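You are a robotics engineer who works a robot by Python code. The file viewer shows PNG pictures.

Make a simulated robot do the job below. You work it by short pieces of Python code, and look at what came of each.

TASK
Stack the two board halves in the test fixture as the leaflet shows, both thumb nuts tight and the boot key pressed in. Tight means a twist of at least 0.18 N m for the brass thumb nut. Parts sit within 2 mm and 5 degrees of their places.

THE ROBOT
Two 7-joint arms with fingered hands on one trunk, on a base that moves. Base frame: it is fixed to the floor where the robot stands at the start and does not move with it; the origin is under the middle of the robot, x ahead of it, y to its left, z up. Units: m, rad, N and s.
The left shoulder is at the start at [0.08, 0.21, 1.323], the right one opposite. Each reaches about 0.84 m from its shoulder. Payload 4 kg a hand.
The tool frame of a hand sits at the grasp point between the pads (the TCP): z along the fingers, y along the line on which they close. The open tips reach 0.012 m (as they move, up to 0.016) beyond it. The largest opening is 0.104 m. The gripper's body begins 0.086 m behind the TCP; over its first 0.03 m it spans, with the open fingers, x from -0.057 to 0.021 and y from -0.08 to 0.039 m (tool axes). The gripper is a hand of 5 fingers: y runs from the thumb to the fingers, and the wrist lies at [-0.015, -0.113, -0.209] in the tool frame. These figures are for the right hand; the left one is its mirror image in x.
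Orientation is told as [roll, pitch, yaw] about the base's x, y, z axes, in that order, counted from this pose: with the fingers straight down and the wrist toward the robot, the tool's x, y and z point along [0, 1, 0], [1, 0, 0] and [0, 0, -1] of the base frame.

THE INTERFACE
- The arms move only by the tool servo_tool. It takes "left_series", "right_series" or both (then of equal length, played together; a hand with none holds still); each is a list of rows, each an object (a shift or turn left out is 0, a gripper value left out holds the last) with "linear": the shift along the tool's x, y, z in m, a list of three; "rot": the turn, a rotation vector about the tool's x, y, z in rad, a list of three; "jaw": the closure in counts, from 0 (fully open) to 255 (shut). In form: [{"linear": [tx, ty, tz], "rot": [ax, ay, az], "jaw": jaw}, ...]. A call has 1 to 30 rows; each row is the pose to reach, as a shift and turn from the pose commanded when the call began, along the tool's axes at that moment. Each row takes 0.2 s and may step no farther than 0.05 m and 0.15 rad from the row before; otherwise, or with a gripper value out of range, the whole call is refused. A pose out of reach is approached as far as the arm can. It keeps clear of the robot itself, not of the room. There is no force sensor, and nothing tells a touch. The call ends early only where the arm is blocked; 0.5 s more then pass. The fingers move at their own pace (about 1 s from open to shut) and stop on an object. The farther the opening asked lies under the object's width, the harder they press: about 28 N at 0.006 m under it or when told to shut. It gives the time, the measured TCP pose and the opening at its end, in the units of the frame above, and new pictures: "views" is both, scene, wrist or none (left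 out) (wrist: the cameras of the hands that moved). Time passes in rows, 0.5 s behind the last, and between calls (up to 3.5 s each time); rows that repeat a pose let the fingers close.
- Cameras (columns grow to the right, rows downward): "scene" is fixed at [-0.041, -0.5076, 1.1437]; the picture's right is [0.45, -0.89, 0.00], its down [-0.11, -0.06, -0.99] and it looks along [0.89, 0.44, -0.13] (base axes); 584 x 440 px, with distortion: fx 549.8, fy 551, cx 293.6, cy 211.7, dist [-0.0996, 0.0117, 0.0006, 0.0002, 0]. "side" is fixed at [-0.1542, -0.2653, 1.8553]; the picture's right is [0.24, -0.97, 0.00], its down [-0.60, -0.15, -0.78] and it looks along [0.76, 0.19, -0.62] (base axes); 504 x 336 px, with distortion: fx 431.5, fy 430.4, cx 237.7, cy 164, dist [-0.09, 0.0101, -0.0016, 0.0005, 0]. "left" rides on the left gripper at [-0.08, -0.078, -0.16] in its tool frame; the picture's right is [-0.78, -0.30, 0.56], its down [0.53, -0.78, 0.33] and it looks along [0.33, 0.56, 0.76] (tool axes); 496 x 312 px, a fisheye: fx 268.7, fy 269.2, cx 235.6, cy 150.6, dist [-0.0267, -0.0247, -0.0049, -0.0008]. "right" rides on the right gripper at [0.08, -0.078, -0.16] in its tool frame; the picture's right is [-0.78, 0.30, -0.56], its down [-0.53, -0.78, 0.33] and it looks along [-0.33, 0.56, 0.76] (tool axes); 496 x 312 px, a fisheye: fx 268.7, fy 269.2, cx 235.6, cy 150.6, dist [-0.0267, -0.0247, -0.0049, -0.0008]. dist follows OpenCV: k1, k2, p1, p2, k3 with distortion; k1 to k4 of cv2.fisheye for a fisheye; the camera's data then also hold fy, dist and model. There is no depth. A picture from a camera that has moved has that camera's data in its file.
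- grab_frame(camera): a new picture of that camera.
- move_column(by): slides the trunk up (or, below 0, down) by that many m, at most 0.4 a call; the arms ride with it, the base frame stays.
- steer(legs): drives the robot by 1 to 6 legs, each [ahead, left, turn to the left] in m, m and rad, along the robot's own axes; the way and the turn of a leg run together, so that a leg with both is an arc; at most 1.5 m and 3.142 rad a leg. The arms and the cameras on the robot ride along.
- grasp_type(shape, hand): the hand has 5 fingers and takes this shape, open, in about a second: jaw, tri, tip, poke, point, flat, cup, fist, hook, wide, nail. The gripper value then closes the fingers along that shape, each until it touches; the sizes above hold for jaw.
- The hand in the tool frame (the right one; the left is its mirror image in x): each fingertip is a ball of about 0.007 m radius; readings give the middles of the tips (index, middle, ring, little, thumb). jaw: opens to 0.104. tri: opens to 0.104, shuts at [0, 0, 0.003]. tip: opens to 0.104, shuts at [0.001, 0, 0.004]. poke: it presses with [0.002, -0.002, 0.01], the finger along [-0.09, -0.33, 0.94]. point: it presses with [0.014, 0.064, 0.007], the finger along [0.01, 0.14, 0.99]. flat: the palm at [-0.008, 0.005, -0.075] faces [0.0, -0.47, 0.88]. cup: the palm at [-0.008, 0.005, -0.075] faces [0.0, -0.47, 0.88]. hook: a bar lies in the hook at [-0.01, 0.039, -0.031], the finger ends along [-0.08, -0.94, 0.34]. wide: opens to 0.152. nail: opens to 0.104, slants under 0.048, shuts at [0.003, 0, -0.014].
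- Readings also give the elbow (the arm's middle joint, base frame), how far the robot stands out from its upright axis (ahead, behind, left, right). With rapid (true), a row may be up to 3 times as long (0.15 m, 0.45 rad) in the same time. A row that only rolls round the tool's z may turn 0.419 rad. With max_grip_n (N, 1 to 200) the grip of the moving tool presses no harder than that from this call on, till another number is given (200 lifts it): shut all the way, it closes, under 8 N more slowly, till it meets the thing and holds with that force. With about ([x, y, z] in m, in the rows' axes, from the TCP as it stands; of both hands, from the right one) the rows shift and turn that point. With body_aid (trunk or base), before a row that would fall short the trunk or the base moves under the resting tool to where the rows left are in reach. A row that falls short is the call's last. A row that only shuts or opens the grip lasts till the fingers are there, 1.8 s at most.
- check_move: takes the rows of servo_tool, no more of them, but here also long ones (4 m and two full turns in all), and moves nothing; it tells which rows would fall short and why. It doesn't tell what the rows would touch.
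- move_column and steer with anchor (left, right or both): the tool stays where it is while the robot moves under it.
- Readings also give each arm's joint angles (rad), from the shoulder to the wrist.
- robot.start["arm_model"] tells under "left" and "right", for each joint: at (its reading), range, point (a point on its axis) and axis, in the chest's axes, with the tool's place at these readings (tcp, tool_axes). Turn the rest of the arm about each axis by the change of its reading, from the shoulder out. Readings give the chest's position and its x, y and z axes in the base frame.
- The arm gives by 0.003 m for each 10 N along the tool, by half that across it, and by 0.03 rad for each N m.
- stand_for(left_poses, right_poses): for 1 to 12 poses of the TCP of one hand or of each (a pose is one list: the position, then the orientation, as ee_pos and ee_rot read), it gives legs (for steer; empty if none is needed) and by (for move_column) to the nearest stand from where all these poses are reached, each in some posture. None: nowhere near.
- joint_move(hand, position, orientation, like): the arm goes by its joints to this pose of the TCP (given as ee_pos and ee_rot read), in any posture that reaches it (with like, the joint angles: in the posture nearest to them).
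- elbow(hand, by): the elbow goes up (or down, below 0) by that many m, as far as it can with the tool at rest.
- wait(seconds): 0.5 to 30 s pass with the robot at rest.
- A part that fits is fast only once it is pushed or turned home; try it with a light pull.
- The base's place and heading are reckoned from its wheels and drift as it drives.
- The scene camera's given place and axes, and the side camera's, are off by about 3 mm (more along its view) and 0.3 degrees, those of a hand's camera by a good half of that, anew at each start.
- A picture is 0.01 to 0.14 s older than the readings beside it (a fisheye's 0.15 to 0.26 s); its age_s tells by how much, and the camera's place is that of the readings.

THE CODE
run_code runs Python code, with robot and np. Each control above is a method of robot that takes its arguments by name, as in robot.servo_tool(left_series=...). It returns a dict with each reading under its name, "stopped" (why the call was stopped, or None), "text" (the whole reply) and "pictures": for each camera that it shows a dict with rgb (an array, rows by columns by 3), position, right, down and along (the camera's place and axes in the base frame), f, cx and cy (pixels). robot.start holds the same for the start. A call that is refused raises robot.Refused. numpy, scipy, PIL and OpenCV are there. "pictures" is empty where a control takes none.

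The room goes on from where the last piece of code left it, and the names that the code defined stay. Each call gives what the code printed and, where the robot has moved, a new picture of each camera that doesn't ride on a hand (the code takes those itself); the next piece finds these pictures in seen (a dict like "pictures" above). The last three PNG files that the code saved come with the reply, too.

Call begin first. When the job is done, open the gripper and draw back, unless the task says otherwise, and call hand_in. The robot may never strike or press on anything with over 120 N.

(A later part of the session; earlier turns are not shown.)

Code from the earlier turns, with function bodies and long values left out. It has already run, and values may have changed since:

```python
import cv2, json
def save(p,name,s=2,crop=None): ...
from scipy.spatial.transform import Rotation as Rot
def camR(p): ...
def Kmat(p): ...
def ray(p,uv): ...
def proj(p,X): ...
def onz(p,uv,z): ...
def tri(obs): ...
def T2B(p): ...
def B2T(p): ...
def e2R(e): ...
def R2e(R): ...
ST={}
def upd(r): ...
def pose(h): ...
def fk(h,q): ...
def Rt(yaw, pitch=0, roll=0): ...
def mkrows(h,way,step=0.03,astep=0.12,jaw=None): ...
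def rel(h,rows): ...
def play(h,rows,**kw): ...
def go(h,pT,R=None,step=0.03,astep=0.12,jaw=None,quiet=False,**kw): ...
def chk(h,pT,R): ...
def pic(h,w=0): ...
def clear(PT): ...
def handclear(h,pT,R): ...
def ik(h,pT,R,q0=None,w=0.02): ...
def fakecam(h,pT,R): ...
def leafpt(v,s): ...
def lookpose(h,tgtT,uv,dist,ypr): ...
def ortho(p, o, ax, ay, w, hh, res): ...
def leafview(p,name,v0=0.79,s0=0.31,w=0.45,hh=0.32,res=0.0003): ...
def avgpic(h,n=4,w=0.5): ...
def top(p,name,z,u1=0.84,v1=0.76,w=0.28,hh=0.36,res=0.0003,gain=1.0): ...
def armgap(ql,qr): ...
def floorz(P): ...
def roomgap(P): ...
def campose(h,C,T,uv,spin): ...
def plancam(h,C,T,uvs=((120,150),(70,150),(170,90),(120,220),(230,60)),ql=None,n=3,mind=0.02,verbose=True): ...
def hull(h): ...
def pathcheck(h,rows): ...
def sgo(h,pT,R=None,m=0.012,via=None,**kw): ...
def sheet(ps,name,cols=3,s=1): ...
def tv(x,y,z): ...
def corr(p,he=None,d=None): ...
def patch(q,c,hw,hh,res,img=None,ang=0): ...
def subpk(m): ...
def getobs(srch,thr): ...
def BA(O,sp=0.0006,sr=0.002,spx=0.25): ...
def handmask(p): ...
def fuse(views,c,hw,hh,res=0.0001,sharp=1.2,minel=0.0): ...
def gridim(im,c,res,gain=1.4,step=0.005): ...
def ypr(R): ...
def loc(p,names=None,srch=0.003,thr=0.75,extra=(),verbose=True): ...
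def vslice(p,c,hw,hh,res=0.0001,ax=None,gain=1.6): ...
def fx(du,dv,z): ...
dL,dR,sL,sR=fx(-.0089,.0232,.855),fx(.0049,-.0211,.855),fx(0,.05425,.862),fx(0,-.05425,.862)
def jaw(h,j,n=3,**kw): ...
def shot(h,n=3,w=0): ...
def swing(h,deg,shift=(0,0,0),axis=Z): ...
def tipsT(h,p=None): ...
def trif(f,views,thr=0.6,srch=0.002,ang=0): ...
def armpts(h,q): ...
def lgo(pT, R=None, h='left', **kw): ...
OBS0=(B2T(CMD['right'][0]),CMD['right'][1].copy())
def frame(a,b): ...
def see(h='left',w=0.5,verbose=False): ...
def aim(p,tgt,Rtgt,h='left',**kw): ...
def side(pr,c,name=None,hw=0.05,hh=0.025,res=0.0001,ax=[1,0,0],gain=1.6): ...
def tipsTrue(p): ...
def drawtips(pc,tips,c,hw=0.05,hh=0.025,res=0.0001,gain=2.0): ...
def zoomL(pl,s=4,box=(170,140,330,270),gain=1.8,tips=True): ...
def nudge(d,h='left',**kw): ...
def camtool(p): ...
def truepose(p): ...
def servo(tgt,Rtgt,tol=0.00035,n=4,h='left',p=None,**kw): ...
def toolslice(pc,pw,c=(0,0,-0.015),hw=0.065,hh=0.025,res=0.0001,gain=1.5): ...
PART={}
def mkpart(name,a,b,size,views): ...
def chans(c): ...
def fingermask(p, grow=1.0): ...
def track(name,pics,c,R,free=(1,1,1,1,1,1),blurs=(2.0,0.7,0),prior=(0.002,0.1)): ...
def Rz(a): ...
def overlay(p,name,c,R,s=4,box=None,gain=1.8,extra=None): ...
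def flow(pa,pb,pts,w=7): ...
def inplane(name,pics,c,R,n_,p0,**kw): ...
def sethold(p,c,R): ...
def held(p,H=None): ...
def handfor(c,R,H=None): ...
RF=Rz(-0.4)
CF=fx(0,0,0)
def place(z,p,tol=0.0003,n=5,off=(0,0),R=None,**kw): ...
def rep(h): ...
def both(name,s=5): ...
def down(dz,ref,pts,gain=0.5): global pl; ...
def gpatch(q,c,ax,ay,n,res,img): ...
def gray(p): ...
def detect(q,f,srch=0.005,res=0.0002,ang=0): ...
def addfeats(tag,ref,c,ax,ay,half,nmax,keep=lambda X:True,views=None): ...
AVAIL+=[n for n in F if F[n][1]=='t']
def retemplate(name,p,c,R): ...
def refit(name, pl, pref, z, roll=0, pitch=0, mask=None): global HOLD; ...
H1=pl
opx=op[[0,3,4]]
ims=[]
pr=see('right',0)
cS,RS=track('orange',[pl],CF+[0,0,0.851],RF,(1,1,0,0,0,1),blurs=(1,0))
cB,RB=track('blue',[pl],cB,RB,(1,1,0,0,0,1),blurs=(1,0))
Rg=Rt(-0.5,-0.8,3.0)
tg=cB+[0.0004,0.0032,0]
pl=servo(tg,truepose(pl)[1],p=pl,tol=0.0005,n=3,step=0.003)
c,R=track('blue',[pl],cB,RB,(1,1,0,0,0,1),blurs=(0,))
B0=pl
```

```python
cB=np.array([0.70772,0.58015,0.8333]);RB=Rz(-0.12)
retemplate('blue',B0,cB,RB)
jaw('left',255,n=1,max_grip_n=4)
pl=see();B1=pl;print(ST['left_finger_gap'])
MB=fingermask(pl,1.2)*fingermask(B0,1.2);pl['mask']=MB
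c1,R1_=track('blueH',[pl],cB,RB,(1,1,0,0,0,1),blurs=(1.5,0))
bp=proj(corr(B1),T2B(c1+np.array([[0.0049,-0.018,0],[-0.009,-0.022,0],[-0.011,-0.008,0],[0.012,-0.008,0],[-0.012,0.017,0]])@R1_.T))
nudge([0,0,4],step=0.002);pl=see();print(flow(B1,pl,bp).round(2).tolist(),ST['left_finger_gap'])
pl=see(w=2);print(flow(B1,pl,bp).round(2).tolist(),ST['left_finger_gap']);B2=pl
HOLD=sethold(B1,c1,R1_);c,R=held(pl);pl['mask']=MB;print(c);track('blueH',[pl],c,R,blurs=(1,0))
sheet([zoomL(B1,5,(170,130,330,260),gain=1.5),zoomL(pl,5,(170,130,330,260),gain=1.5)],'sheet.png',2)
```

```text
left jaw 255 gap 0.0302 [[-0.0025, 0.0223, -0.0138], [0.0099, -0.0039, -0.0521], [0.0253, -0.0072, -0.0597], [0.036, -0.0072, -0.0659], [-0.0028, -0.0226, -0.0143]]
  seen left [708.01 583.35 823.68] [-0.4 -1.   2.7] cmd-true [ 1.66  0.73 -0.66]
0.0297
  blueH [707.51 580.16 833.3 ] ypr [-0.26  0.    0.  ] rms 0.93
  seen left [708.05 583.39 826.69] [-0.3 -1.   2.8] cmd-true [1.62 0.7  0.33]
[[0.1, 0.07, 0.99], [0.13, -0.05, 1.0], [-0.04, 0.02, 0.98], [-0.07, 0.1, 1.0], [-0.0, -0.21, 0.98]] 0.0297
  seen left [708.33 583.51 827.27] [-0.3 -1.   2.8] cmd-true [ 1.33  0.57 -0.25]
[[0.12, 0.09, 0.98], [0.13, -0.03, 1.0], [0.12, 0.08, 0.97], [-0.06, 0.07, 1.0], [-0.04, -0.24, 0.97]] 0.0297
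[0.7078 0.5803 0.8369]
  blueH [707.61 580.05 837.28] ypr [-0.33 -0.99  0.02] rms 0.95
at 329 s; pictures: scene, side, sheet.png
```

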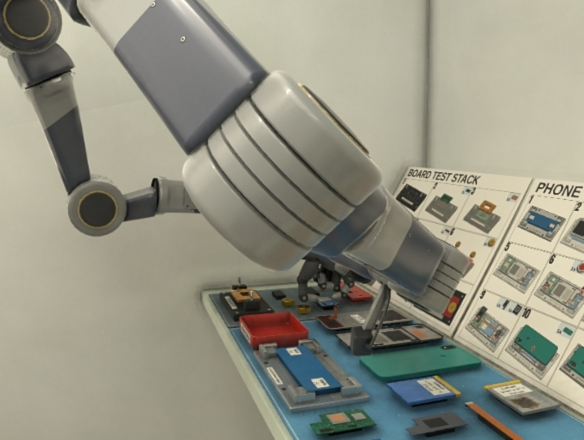

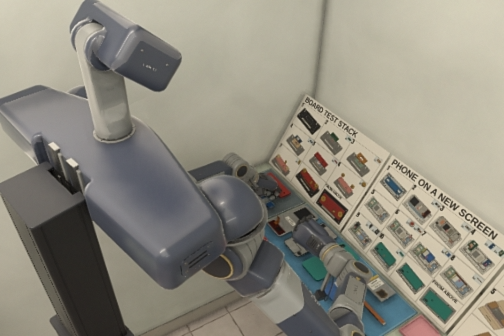

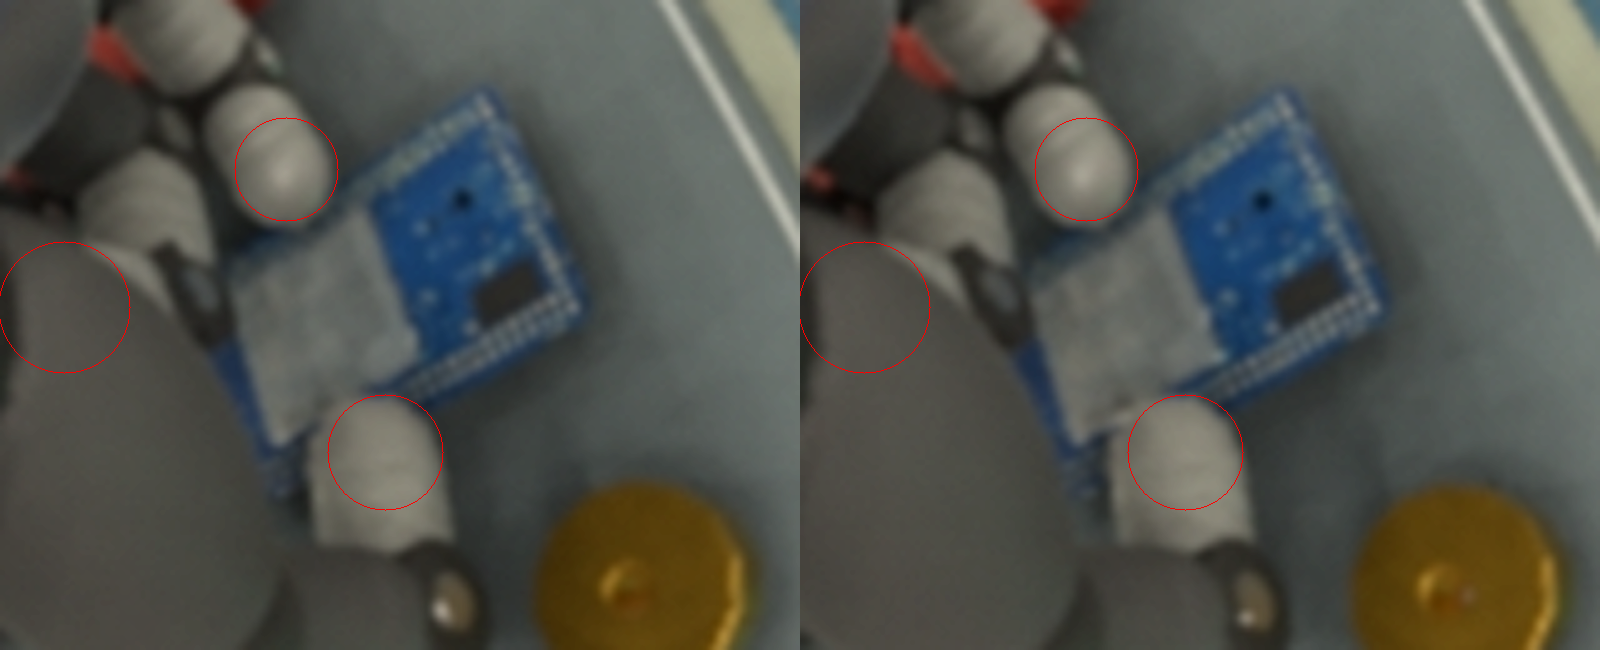

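```python
nudge([0,0,55],step=0.008,hold=0)
tg,Rg=handfor(CF+[0,0,0.895],RF);lgo(tg+[0.0012,0.001,0],Rg,step=0.012)
pl=see();pl=place(0.870,pl,tol=0.0006,n=2)
sgo('right',OBS0[0],OBS0[1],via=[(OBS0[0]+[0.04,-0.10,0.01],OBS0[1])],m=-0.005)
pl=see();print(flow(B2,pl,bp).round(2).tolist(),ST['left_finger_gap'])
c,R=held(pl);print(c,Rot.from_matrix(R).as_euler('xyz',degrees=True));pr=both('blue')
```

```text
seen left [557.94 624.49 886.01] [-0.3 -0.9  2.8] cmd-true [ 1.32  0.59 -0.63]
  seen left [557.47 623.95 859.55] [-0.4 -1.   2.7] cmd-true [1.89 0.74 0.21]
  seen left [557.73 624.   861.35] [-0.3 -0.9  2.8] cmd-true [ 2.06  0.79 -0.96]
  => part err mm [ -0.29  -0.1  870.96] ang [0.12 0.12 0.2 ]
  seen left [557.75 624.51 861.09] [-0.3 -0.9  2.8] cmd-true [ 2.05  0.28 -0.7 ]
[[-0.09, -0.29, 0.92], [-0.09, -0.46, 0.99], [-0.14, -0.14, 0.95], [0.04, -0.05, 0.98], [0.22, 0.01, 0.97]] 0.0294
[0.5573 0.6213 0.8707] [ 0.0734  0.1052 -0.2252]
  seen right [626.05 534.65 949.04] [134.6 -25.  -65.7] cmd-true [ 1.54  0.13 -0.74]
at 340 s; pictures: scene, side, sheet.png
```

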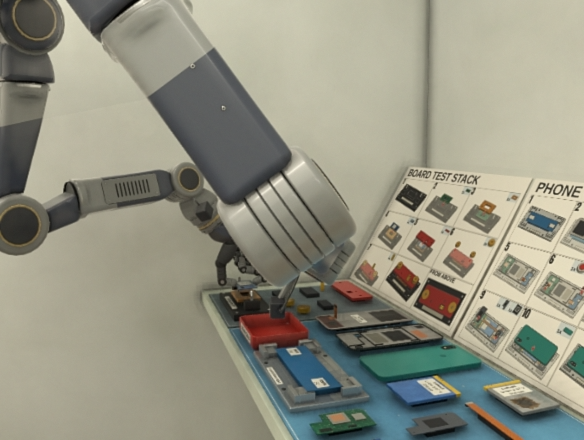

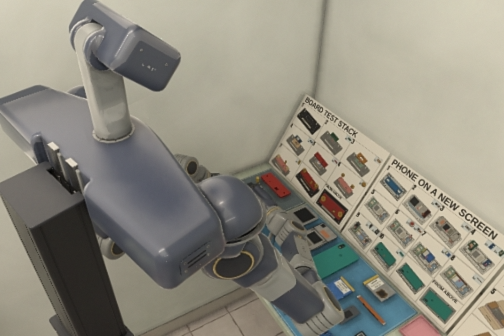

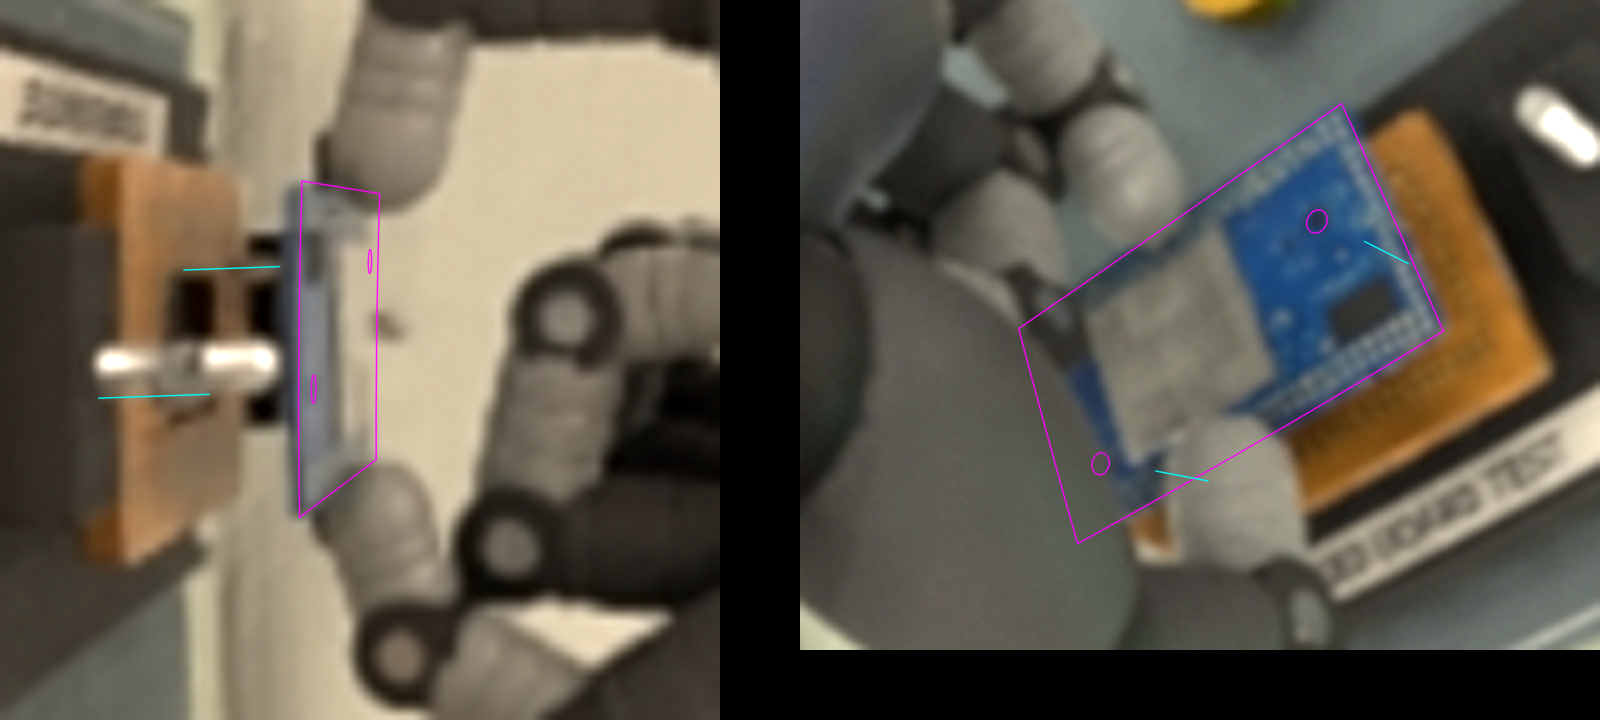

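```python
refit('blueH',pl,B2,0.8703,-0.6,-0.9,MB)
pl=place(0.8615,pl);H2=pl;bpx=bp[[1,2,3]]
ims=[]
for k in range(4):
    z=held(pl)[0][2]
    if z<0.8556: break
    m=down(min(1.8,(z-0.855)*1000),H2,bpx,0.3);ims.append(zoomL(pl,3,tips=False,gain=1.6))
    if m>0.8: break
pr=both('blue');sheet(ims,'seq.png',3)
```

```text
blueH [707.98 580.42 836.48] ypr [-0.38 -0.99 -0.55] rms 0.98
  blueH [707.97 580.42 836.48] ypr [-0.38 -0.99 -0.54] rms 0.98
now [ -0.1512   0.5219 870.2999] [-0.5973 -0.9018 -0.3959]
  seen left [558.71 623.3  851.81] [-0.3 -0.   3.5] cmd-true [ 1.09  1.06 -0.19]
  seen left [557.53 624.13 852.55] [-0.3 -0.1  3.4] cmd-true [ 1.55  0.84 -0.55]
  => part err mm [ -0.23   0.04 861.73] ang [ 0.04 -0.09  0.03]
  seen left [557.92 624.09 850.72] [-0.3  0.   3.4] cmd-true [ 1.24  0.86 -0.52]
  part [  0.16  -0.   859.9 ] [0.06 0.   0.  ] flow [[-0.0, 0.0, 1.0], [0.02, -0.04, 1.0], [0.01, 0.02, 1.0]] gap 0.0294
  seen left [557.36 623.88 848.95] [-0.3 -0.   3.4] cmd-true [ 1.75  1.08 -0.55]
  part [ -0.4   -0.21 858.13] [ 0.03 -0.04  0.06] flow [[-0.13, 0.1, 1.0], [-0.06, 0.0, 1.0], [0.0, 0.04, 1.0]] gap 0.0294
  seen left [557.57 624.24 847.47] [-0.3 -0.   3.4] cmd-true [ 1.66  0.78 -0.87]
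  part [ -0.19   0.14 856.65] [ 0.08 -0.03  0.06] flow [[-0.19, 0.18, 1.0], [-0.17, 0.02, 0.99], [0.01, 0.05, 0.99]] gap 0.0294
  seen left [558.13 624.55 845.38] [-0.3 -0.1  3.5] cmd-true [ 1.16  0.43 -0.43]
  part [  0.36   0.45 854.56] [ 0.1  -0.09  0.02] flow [[0.06, -0.77, 0.99], [0.26, -0.86, 0.98], [0.4, 0.23, 0.98]] gap 0.0285
  seen right [625.93 534.7  949.09] [134.6 -25.  -65.7] cmd-true [ 1.66  0.08 -0.79]
at 348 s; pictures: scene, side, sheet.png, seq.png
```

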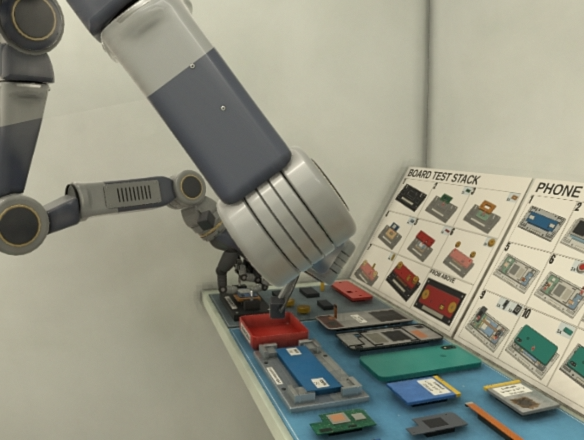

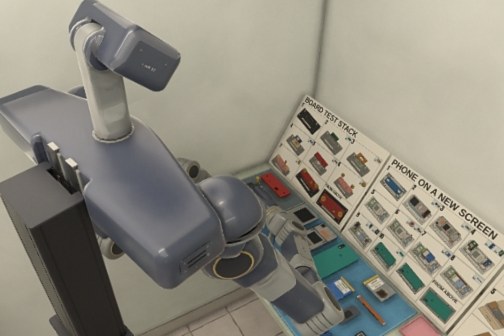

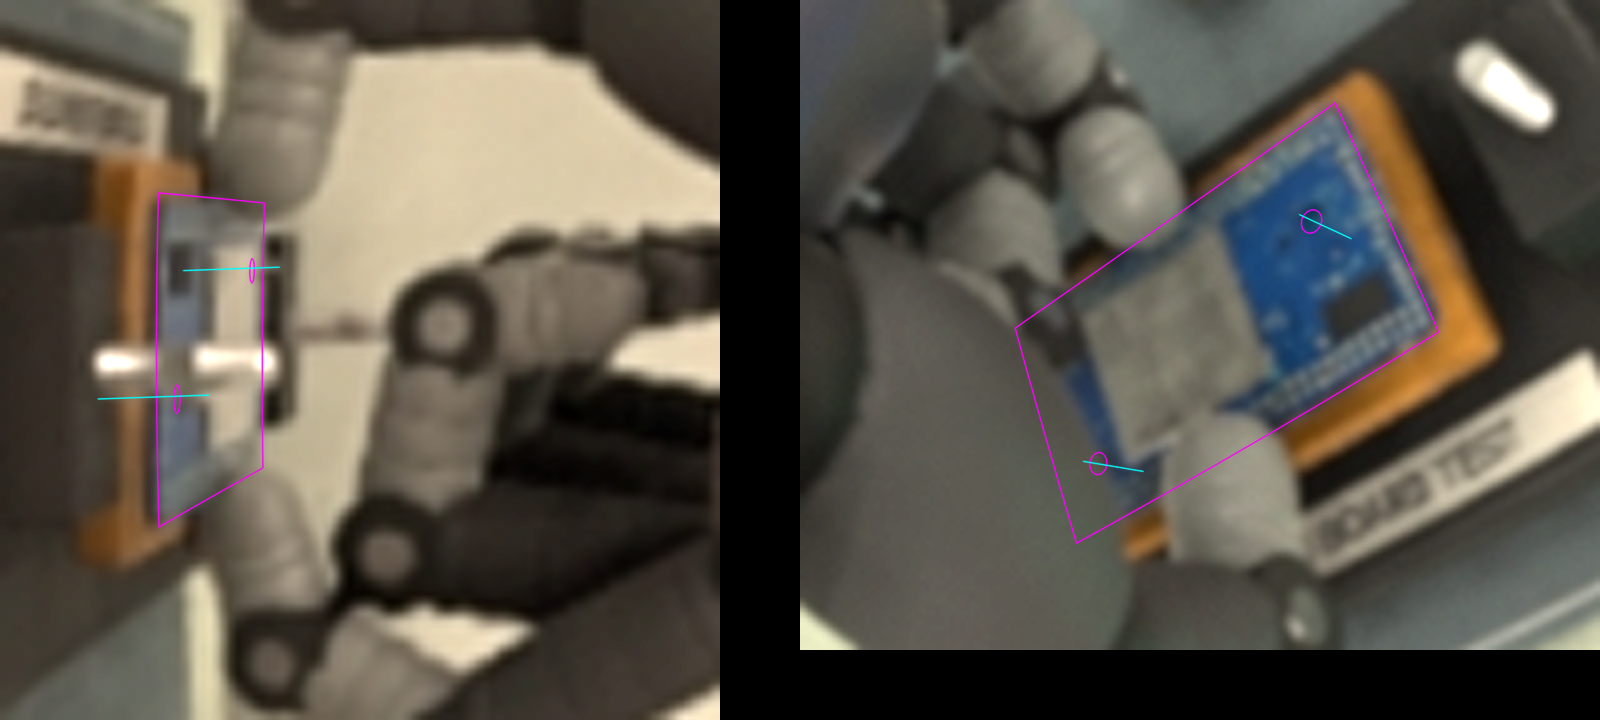

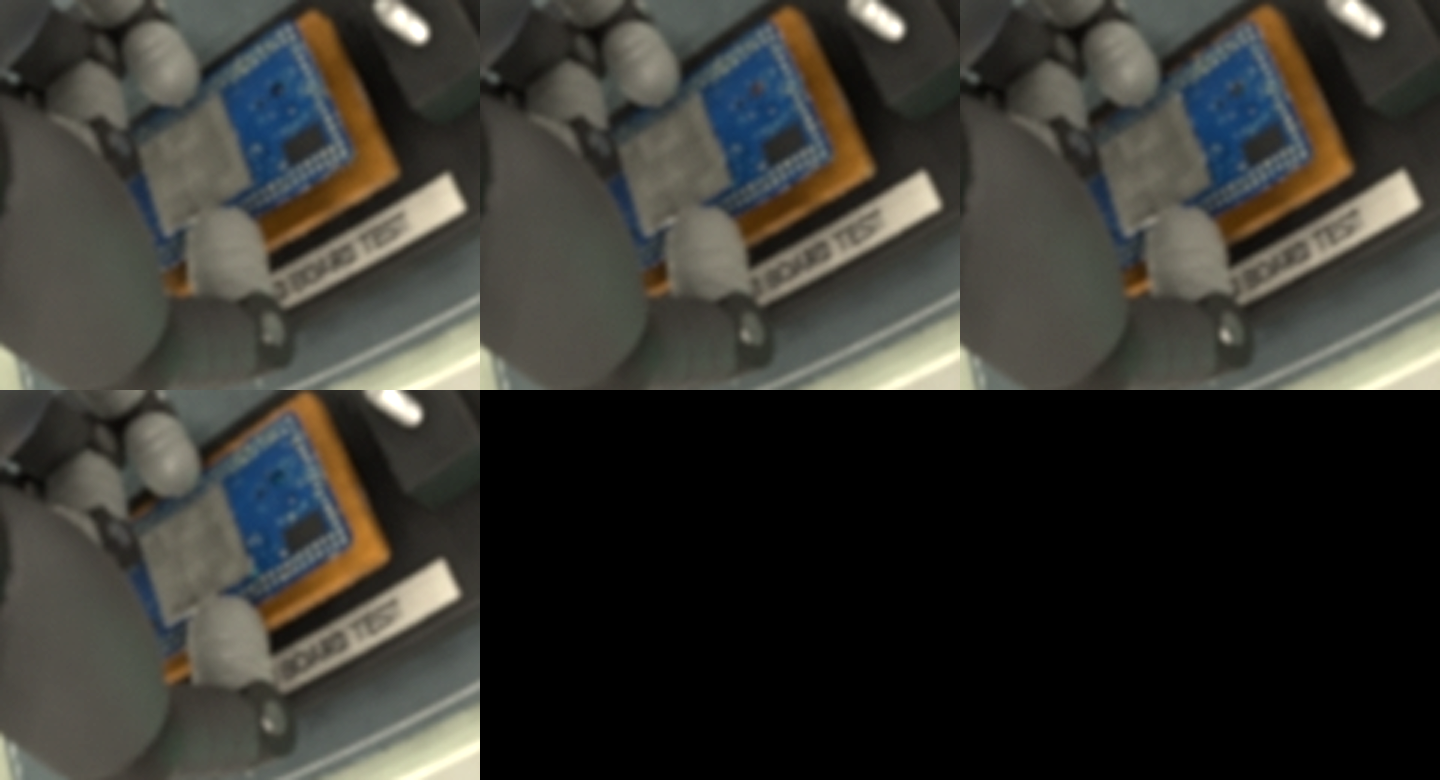

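```python
nudge([0,0,1.0]);pl=see();pr=see('right',0);c,R=held(pl);print(c-CF)
a=overlay(pr,'blue',c,R,s=8,box=[90,55,180,145],gain=1.6)
jaw('left',150,n=3)
nudge([0,0,50],step=0.006)
pl=see();pr=see('right',0)
cS,RS=track('blue',[pl],CF+[0,0,0.8522],RF,(1,1,0,0,0,1),blurs=(1,0))
track('blue',[pl],CF+[0,0,0.8522],RF,(0,0,1,0,0,0),blurs=(0,))
sheet([a,overlay(pr,'blue',CF+[0,0,0.8522],RF,s=8,box=[90,55,180,145],gain=1.6),overlay(pl,'blue',cS,RS,s=5,gain=1.4)],'sheet.png',2)
```

```text
seen left [557.75 624.45 845.82] [-0.3 -0.   3.4] cmd-true [1.53 0.53 0.14]
  seen right [626.14 534.81 949.06] [134.6 -25.  -65.7] cmd-true [ 1.45 -0.03 -0.76]
[-0.      0.0003  0.855 ]
left jaw 150 gap 0.043 [[-0.0008, 0.0278, -0.0133], [0.0089, -0.0039, -0.0471], [0.0245, -0.0073, -0.0559], [0.037, -0.0079, -0.0624], [-0.0013, -0.0287, -0.0152]]
  seen left [557.62 624.38 896.76] [-0.3 -0.   3.5] cmd-true [ 1.66  0.6  -0.8 ]
  seen right [626.16 534.57 949.08] [134.6 -25.  -65.7] cmd-true [ 1.42  0.21 -0.78]
  blue [557.52 621.39 852.2 ] ypr [-0.46  0.    0.  ] rms 1.66
  blue [557.55 620.9  852.5 ] ypr [-0.4  0.   0. ] rms 1.74
at 354 s; pictures: scene, side, sheet.png
```

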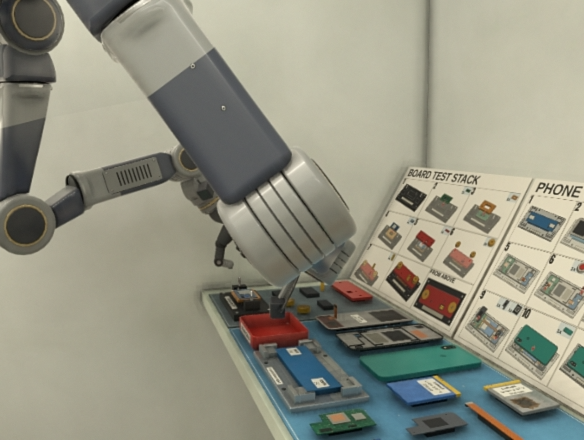

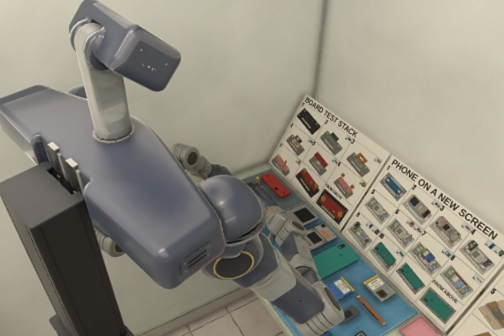

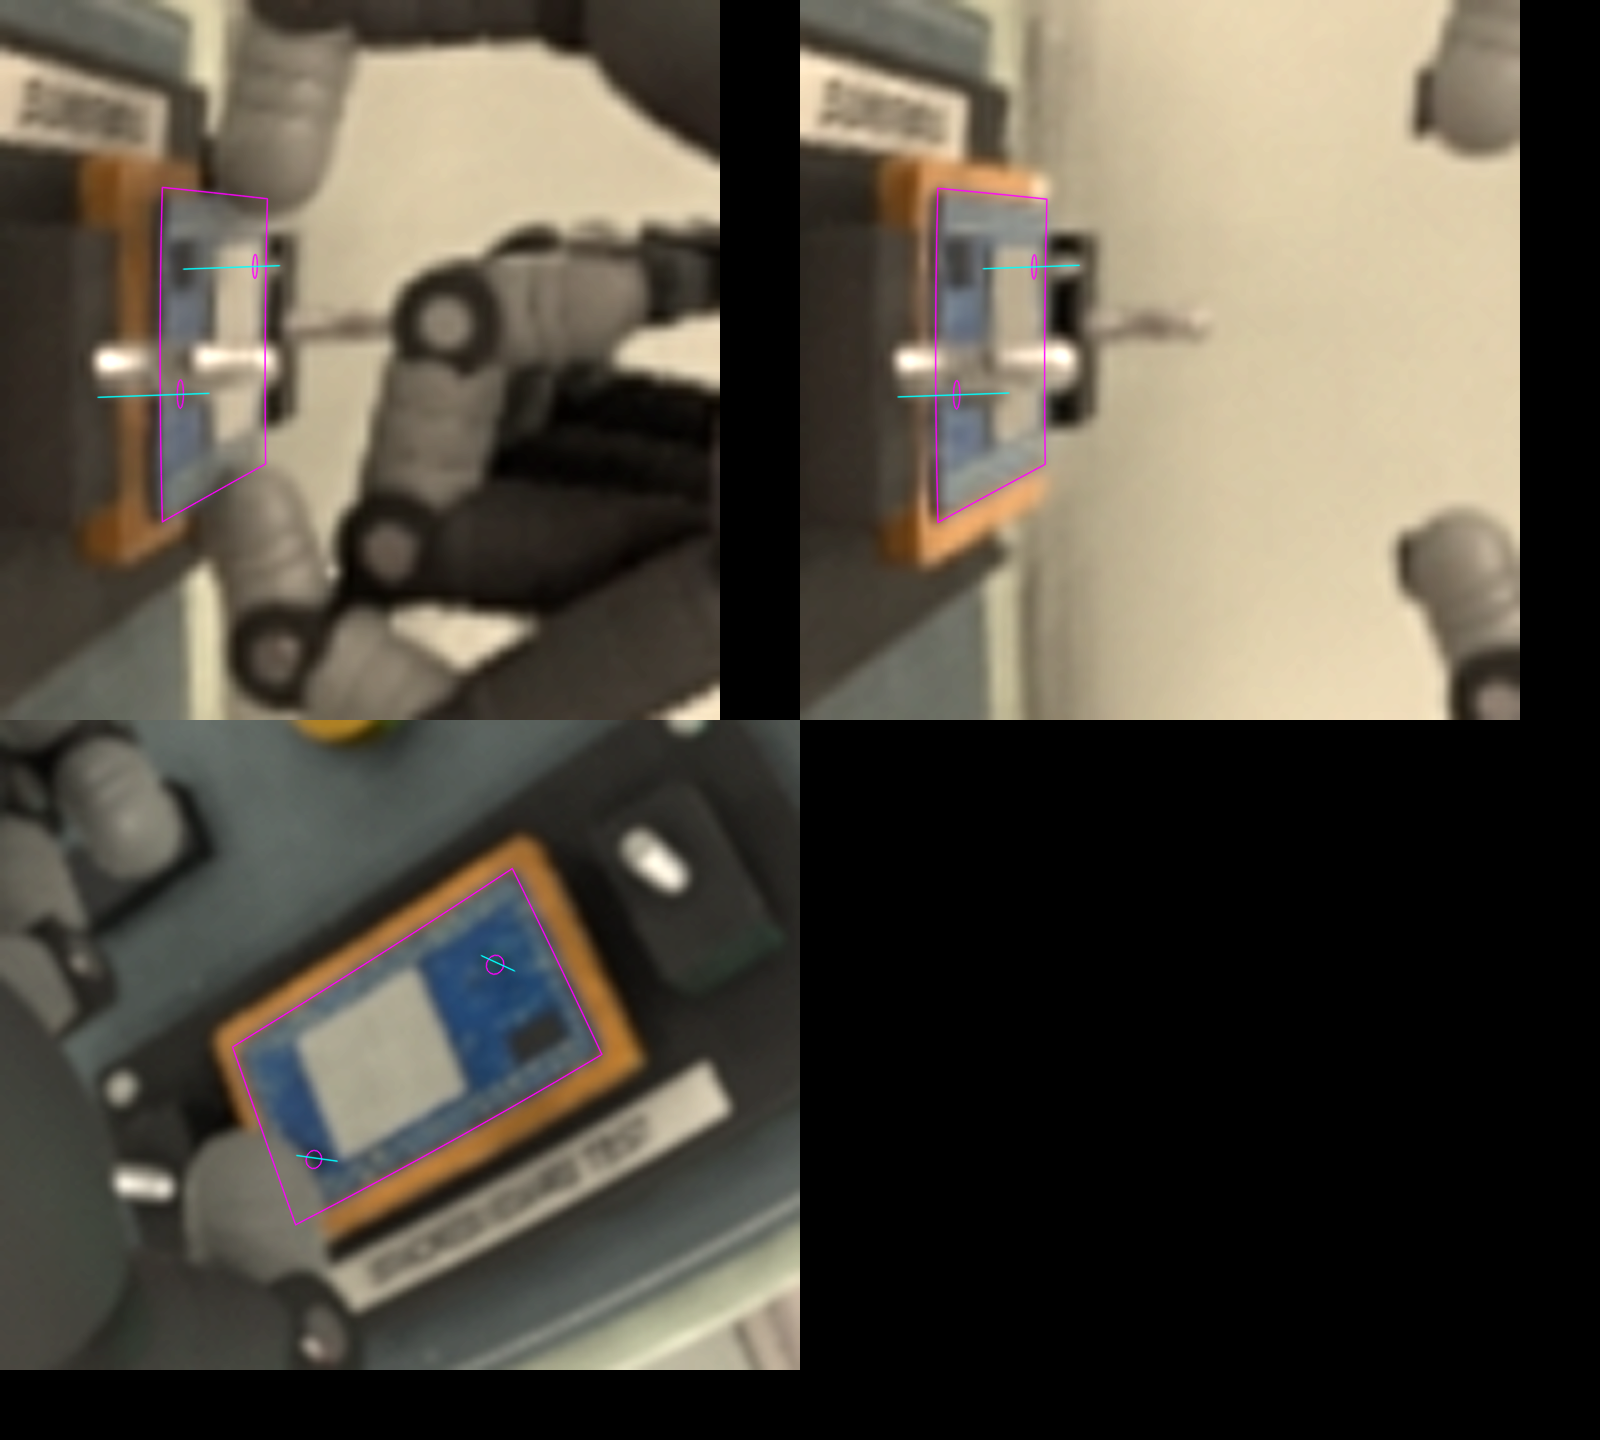

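```python
sgo('right',OBS0[0]+[0.04,-0.20,0.015],OBS0[1],m=-0.005)
upd(robot.grasp_type(shape='tri',hand='left'));jaw('left',120)
CVF=['ch1','ch2','ch3','ch4','cw']
cC=np.array([0.78675,0.63985,0.8376]);RC=Rz(-0.37)
Rg=Rt(1.0,-1.2,0)
lgo([0.788,0.641,0.89],Rg,m=-0.02);pl=see(verbose=True)
tg=cC+[0.0006,0.0,0];tg[2]=0.853
pl=servo(tg,Rg,p=pl,tol=0.0007,n=2,step=0.008,m=-0.03);print(tipsTrue(pl)[[0,1,4]],ST['left_finger_gap'])
tg[2]=0.8372
pl=servo(tg,truepose(pl)[1],p=pl,tol=0.0006,n=3,step=0.003,m=-0.04);print(tipsTrue(pl)[[0,1,4]])
V0=pl
sheet([overlay(pl,'cover',cC,RC,s=4,box=[170,90,400,280],gain=1.5)],'sheet.png',1)
```

```text
left jaw 120 gap 0.0556 [[-0.0076, 0.0348, 0.0041], [0.0084, 0.0348, 0.0037], [0.0245, -0.0069, -0.0549], [0.0365, -0.0081, -0.0619], [0.0002, -0.0348, 0.0034]]
loc left [ 0.12  0.33 -0.85] [-0.   -0.01 -0.02] {'ch2': 0.2, 'ch3': 0.02, 'cw': 0.15, 'ch4': 0.74, 'lf0': 0.04, 'lf1': 0.05, 'lf2': 0.05, 'lf3': 0.07, 'lf4': 0.09, 'lf5': 0.14, 'lf9': 0.08, 'lf11': 0.14, 'ph0': 0.25, 'ph3': 0.3, 'ph4': 0.08, 'ph5': 0.14}
  seen left [788.12 639.66 889.92] [ 1.1 -1.2 -0. ] cmd-true [-0.12  1.34  0.08]
  seen left [786.64 640.29 853.76] [ 1.1 -1.3  0. ] cmd-true [ 0.6   0.9  -0.68]
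  seen left [787.92 640.17 852.92] [ 1.1 -1.2 -0. ] cmd-true [ 0.03  0.58 -0.6 ]
[[0.8229 0.6332 0.8496]
 [0.8226 0.6492 0.85  ]
 [0.7532 0.6397 0.8488]] 0.0554
  seen left [786.11 640.3  837.17] [ 1.1 -1.2  0. ] cmd-true [ 1.27  0.13 -0.57]
  seen left [787.26 639.22 837.11] [ 1.1 -1.2  0. ] cmd-true [ 1.36  0.76 -0.49]
  seen left [787.63 639.43 837.18] [ 1.1 -1.2  0. ] cmd-true [ 1.08  1.19 -0.47]
[[0.8227 0.6325 0.8338]
 [0.8223 0.6485 0.8342]
 [0.7529 0.6389 0.833 ]]
at 369 s; pictures: scene, side, sheet.png
```

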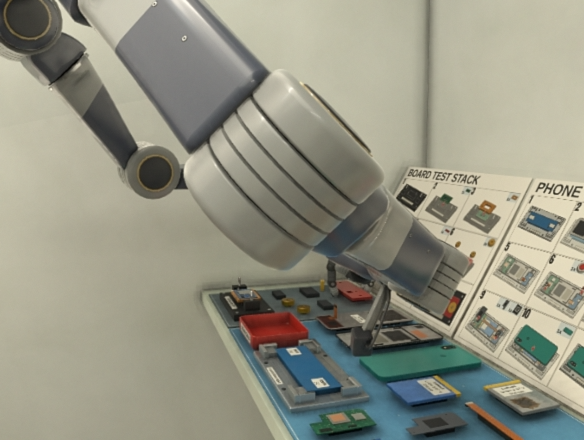

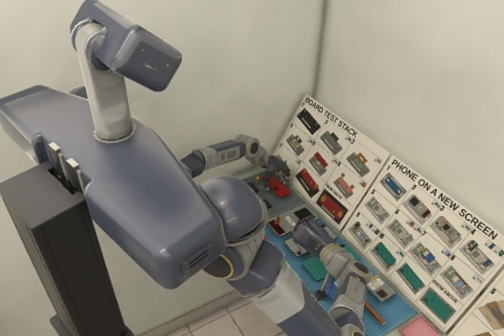

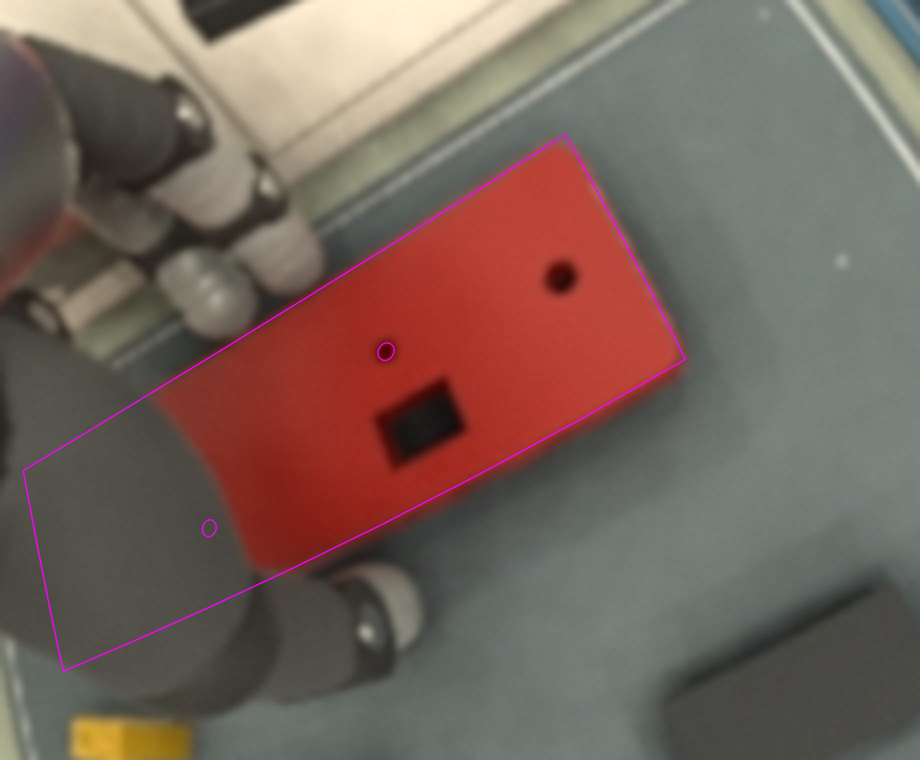

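```python
for n in CVF: AVAIL.remove(n)
retemplate('cover',V0,cC,RC)
jaw('left',255,n=1,max_grip_n=7)
pl=see();V1=pl;print(ST['left_finger_gap'],ST['left_fingertips'])
MV=fingermask(pl,1.2)*fingermask(V0,1.2);MV[:,:226]=0;pl['mask']=MV
c1,R1_=track('coverH',[pl],cC,RC,(1,1,0,0,0,1),blurs=(2,0))
vp=proj(corr(V1),T2B(c1+np.array([[0.0049,-0.021,0],[0,-0.054,0],[-0.010,-0.022,0]])@R1_.T))
nudge([0,0,4],step=0.002,m=-0.04);pl=see();print(flow(V1,pl,vp).round(2).tolist(),ST['left_finger_gap'])
pl=see(w=2);print(flow(V1,pl,vp).round(2).tolist(),ST['left_finger_gap']);V2=pl
HOLD=sethold(V1,c1,R1_);c,R=held(pl);pl['mask']=MV;print(c);track('coverH',[pl],c,R,blurs=(1,0))
sheet([zoomL(V1,4,(170,110,370,270),gain=1.5),zoomL(pl,4,(170,110,370,270),gain=1.5)],'sheet.png',2)
```

```text
left jaw 255 gap 0.0414 [[-0.0082, 0.0268, 0.0035], [0.0091, 0.0277, 0.0043], [0.0256, -0.0065, -0.0575], [0.036, -0.0086, -0.0634], [0.0, -0.0301, 0.0028]]
  seen left [787.66 639.64 836.75] [ 1.1 -1.2 -0. ] cmd-true [ 1.06  0.98 -0.04]
0.0413 [[-0.0081, 0.0274, 0.0042], [0.009, 0.0269, 0.0043], [0.0258, -0.0068, -0.0609], [0.0363, -0.008, -0.0672], [-0.0015, -0.0295, 0.0031]]
  coverH [786.41 639.88 837.6 ] ypr [0.21 0.   0.  ] rms 0.49
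  seen left [787.76 640.1  841.11] [ 0.7 -1.1  0.1] cmd-true [ 0.95  0.52 -0.4 ]
[[-0.19, 0.32, 0.99], [-0.17, 0.74, 0.99], [-0.18, 0.51, 0.99]] 0.0409
  seen left [787.69 639.7  841.15] [ 0.6 -1.1  0.1] cmd-true [ 1.02  0.92 -0.44]
[[-0.18, -0.05, 0.99], [-0.61, -1.15, 0.99], [0.53, -0.41, 0.99]] 0.0405
[0.7864 0.6399 0.842 ]
  coverH [786.17 639.81 841.53] ypr [ 0.6  -0.38 -1.17] rms 0.69
at 374 s; pictures: scene, side, sheet.png
```

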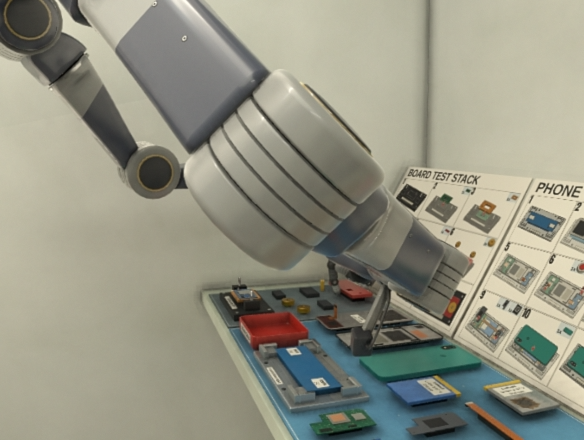

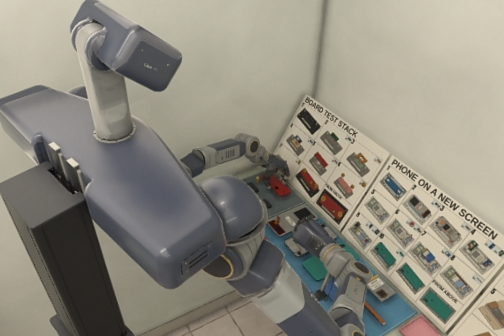

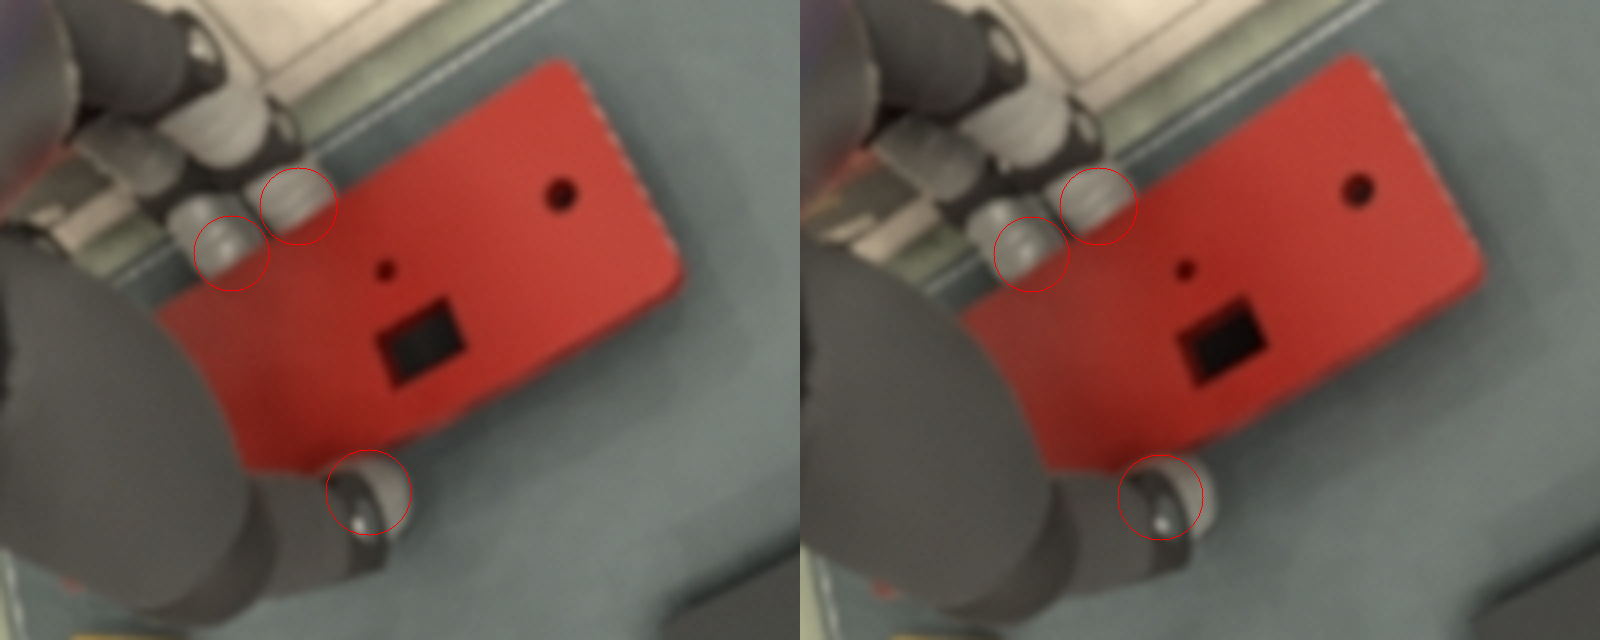

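```python
for k in range(5):
    pl=shot('left',1,1.0);print(flow(V1,pl,vp).round(2).tolist(),ST['left_finger_gap'],ST['left_fingertips'][0],ST['left_fingertips'][1],ST['left_fingertips'][4])
```

```text
[[-0.58, 0.6, 0.99], [-0.79, 0.17, 1.0], [-0.24, 0.51, 0.99]] 0.0404 [-0.0081, 0.0274, 0.0042] [0.0088, 0.0264, 0.004] [0.0001, -0.0297, 0.003]
[[-0.59, 0.56, 0.99], [-0.79, 0.18, 1.0], [-0.21, 0.52, 0.99]] 0.0404 [-0.0081, 0.0274, 0.0042] [0.0088, 0.0264, 0.004] [0.0001, -0.0297, 0.003]
[[-0.61, 0.56, 0.99], [-0.82, 0.17, 1.0], [-0.21, 0.52, 0.99]] 0.0404 [-0.0081, 0.0274, 0.0042] [0.0088, 0.0264, 0.004] [0.0001, -0.0297, 0.003]
[[-0.59, 0.57, 0.99], [-0.81, 0.18, 1.0], [-0.21, 0.51, 0.99]] 0.0404 [-0.0081, 0.0274, 0.0042] [0.0088, 0.0264, 0.004] [0.0001, -0.0297, 0.003]
[[-0.59, 0.55, 0.99], [-0.83, 0.17, 1.0], [-0.21, 0.52, 0.99]] 0.0404 [-0.0081, 0.0274, 0.0042] [0.0088, 0.0264, 0.004] [0.0001, -0.0297, 0.003]
at 379 s; pictures: scene, side
```

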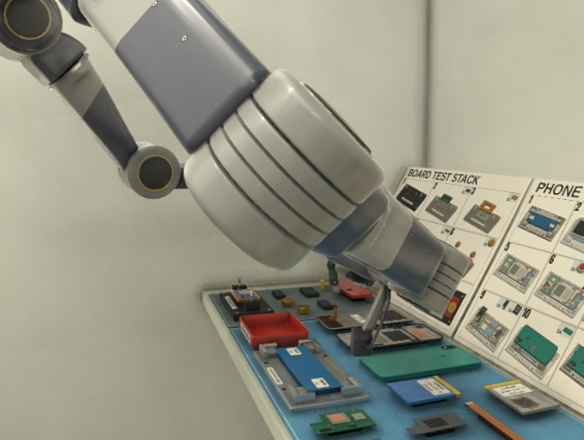

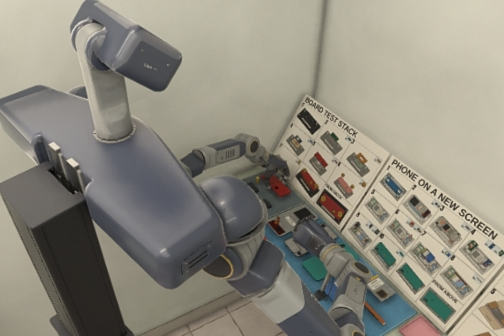

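```python
pl=see();pl['mask']=MV;c,R=held(pl);c,R=track('coverH',[pl],c,R,blurs=(1,0));HOLD=sethold(pl,c,R);V2=pl
nudge([-3,0,62],step=0.008,hold=0,m=-0.04)
tg,Rg=handfor(CF+[0,0,0.903],RF);lgo(tg+[0.0012,0.001,0],Rg,step=0.012,m=-0.02)
pl=see();pl=place(0.886,pl,tol=0.0006,n=2)
sgo('right',OBS0[0],OBS0[1],via=[(OBS0[0]+[0.04,-0.10,0.01],OBS0[1])],m=-0.005)
pl=see(verbose=True);print(flow(V2,pl,vp).round(2).tolist(),ST['left_finger_gap'])
pl['mask']=MV;c,R=held(pl);print(c,Rot.from_matrix(R).as_euler('xyz',degrees=True));track('coverH',[pl],c,R,blurs=(0,))
def studs(im,p,box,s):
    q=corr(p)
    for d in(sL,sR): cv2.polylines(im,[np.int32(((proj(q,T2B([[d[0],d[1],0.854],[d[0],d[1],0.872]]))-box[:2]+.5)*s-.5)*16)],False,(0,255,0),1,cv2.LINE_AA,4)
    return im
def bothC():
    pr=see('right',0);c,R=held(pl);b1=np.array([90,50,200,150]);b2=np.array([190,110,370,270])
    a=studs(overlay(pr,'cover',c,R,s=7,box=b1,gain=1.5),pr,b1,7);b=studs(overlay(pl,'cover',c,R,s=4,box=b2,gain=1.5),pl,b2,4)
    for im,p,bx,s in((a,pr,b1,7),(b,pl,b2,4)):
        th=np.linspace(0,6.3,20)
        for sg in(1,-1): cv2.polylines(im,[np.int32(((proj(corr(p),T2B(c+np.c_[.003*np.cos(th),sg*.05425+.003*np.sin(th),0*th]@R.T))-bx[:2]+.5)*s-.5)*16)],False,(255,255,0),1,cv2.LINE_AA,4)
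    sheet([a,b],'sheet.png',2);return pr
pr=bothC()
```

```text
seen left [787.68 639.69 841.15] [ 0.6 -1.1  0.1] cmd-true [ 1.03  0.92 -0.43]
  coverH [786.22 640.25 841.5 ] ypr [-0.36 -0.19 -1.35] rms 0.73
  seen left [558.64 620.41 904.1 ] [ 0.6 -0.7  1.2] cmd-true [ 1.57  0.95 -1.47]
  seen left [559.08 621.09 885.  ] [ 0.6 -0.8  1.2] cmd-true [ 1.49  0.21 -0.84]
  seen left [558.89 620.23 885.47] [ 0.7 -0.7  1.2] cmd-true [ 1.63  0.52 -0.84]
  => part err mm [ -0.12  -0.12 885.84] ang [-0.18  0.22  0.07]
loc left [ 0.06 -0.35  0.08] [ 0.03 -0.09 -0.09] {'s2': 0.02, 's3': 0.46, 's4': 0.3, 'nA': 0.19, 'nB': 0.24, 'lf0': 0.12, 'lf3': 0.18, 'lf6': 0.06, 'lf7': 0.03, 'lf8': 0.07, 'lf9': 0.21, 'lf10': 0.2, 'ph0': 0.18, 'ph1': 0.11, 'ph2': 0.11, 'lb0': 0.14}
  seen left [558.86 620.8  885.04] [ 0.7 -0.7  1.2] cmd-true [ 1.66 -0.05 -0.41]
[[0.71, 0.69, 0.98], [1.09, 1.78, 0.99], [1.42, 0.66, 0.93]] 0.0401
[0.5574 0.6213 0.8854] [-0.2229  0.1712 -0.2974]
  coverH [556.86 621.3  885.71] ypr [-0.86 -0.59  1.55] rms 0.87
  seen right [625.95 534.7  950.  ] [134.8 -25.  -65.8] cmd-true [ 1.63  0.08 -1.7 ]
at 393 s; pictures: scene, side, sheet.png
```

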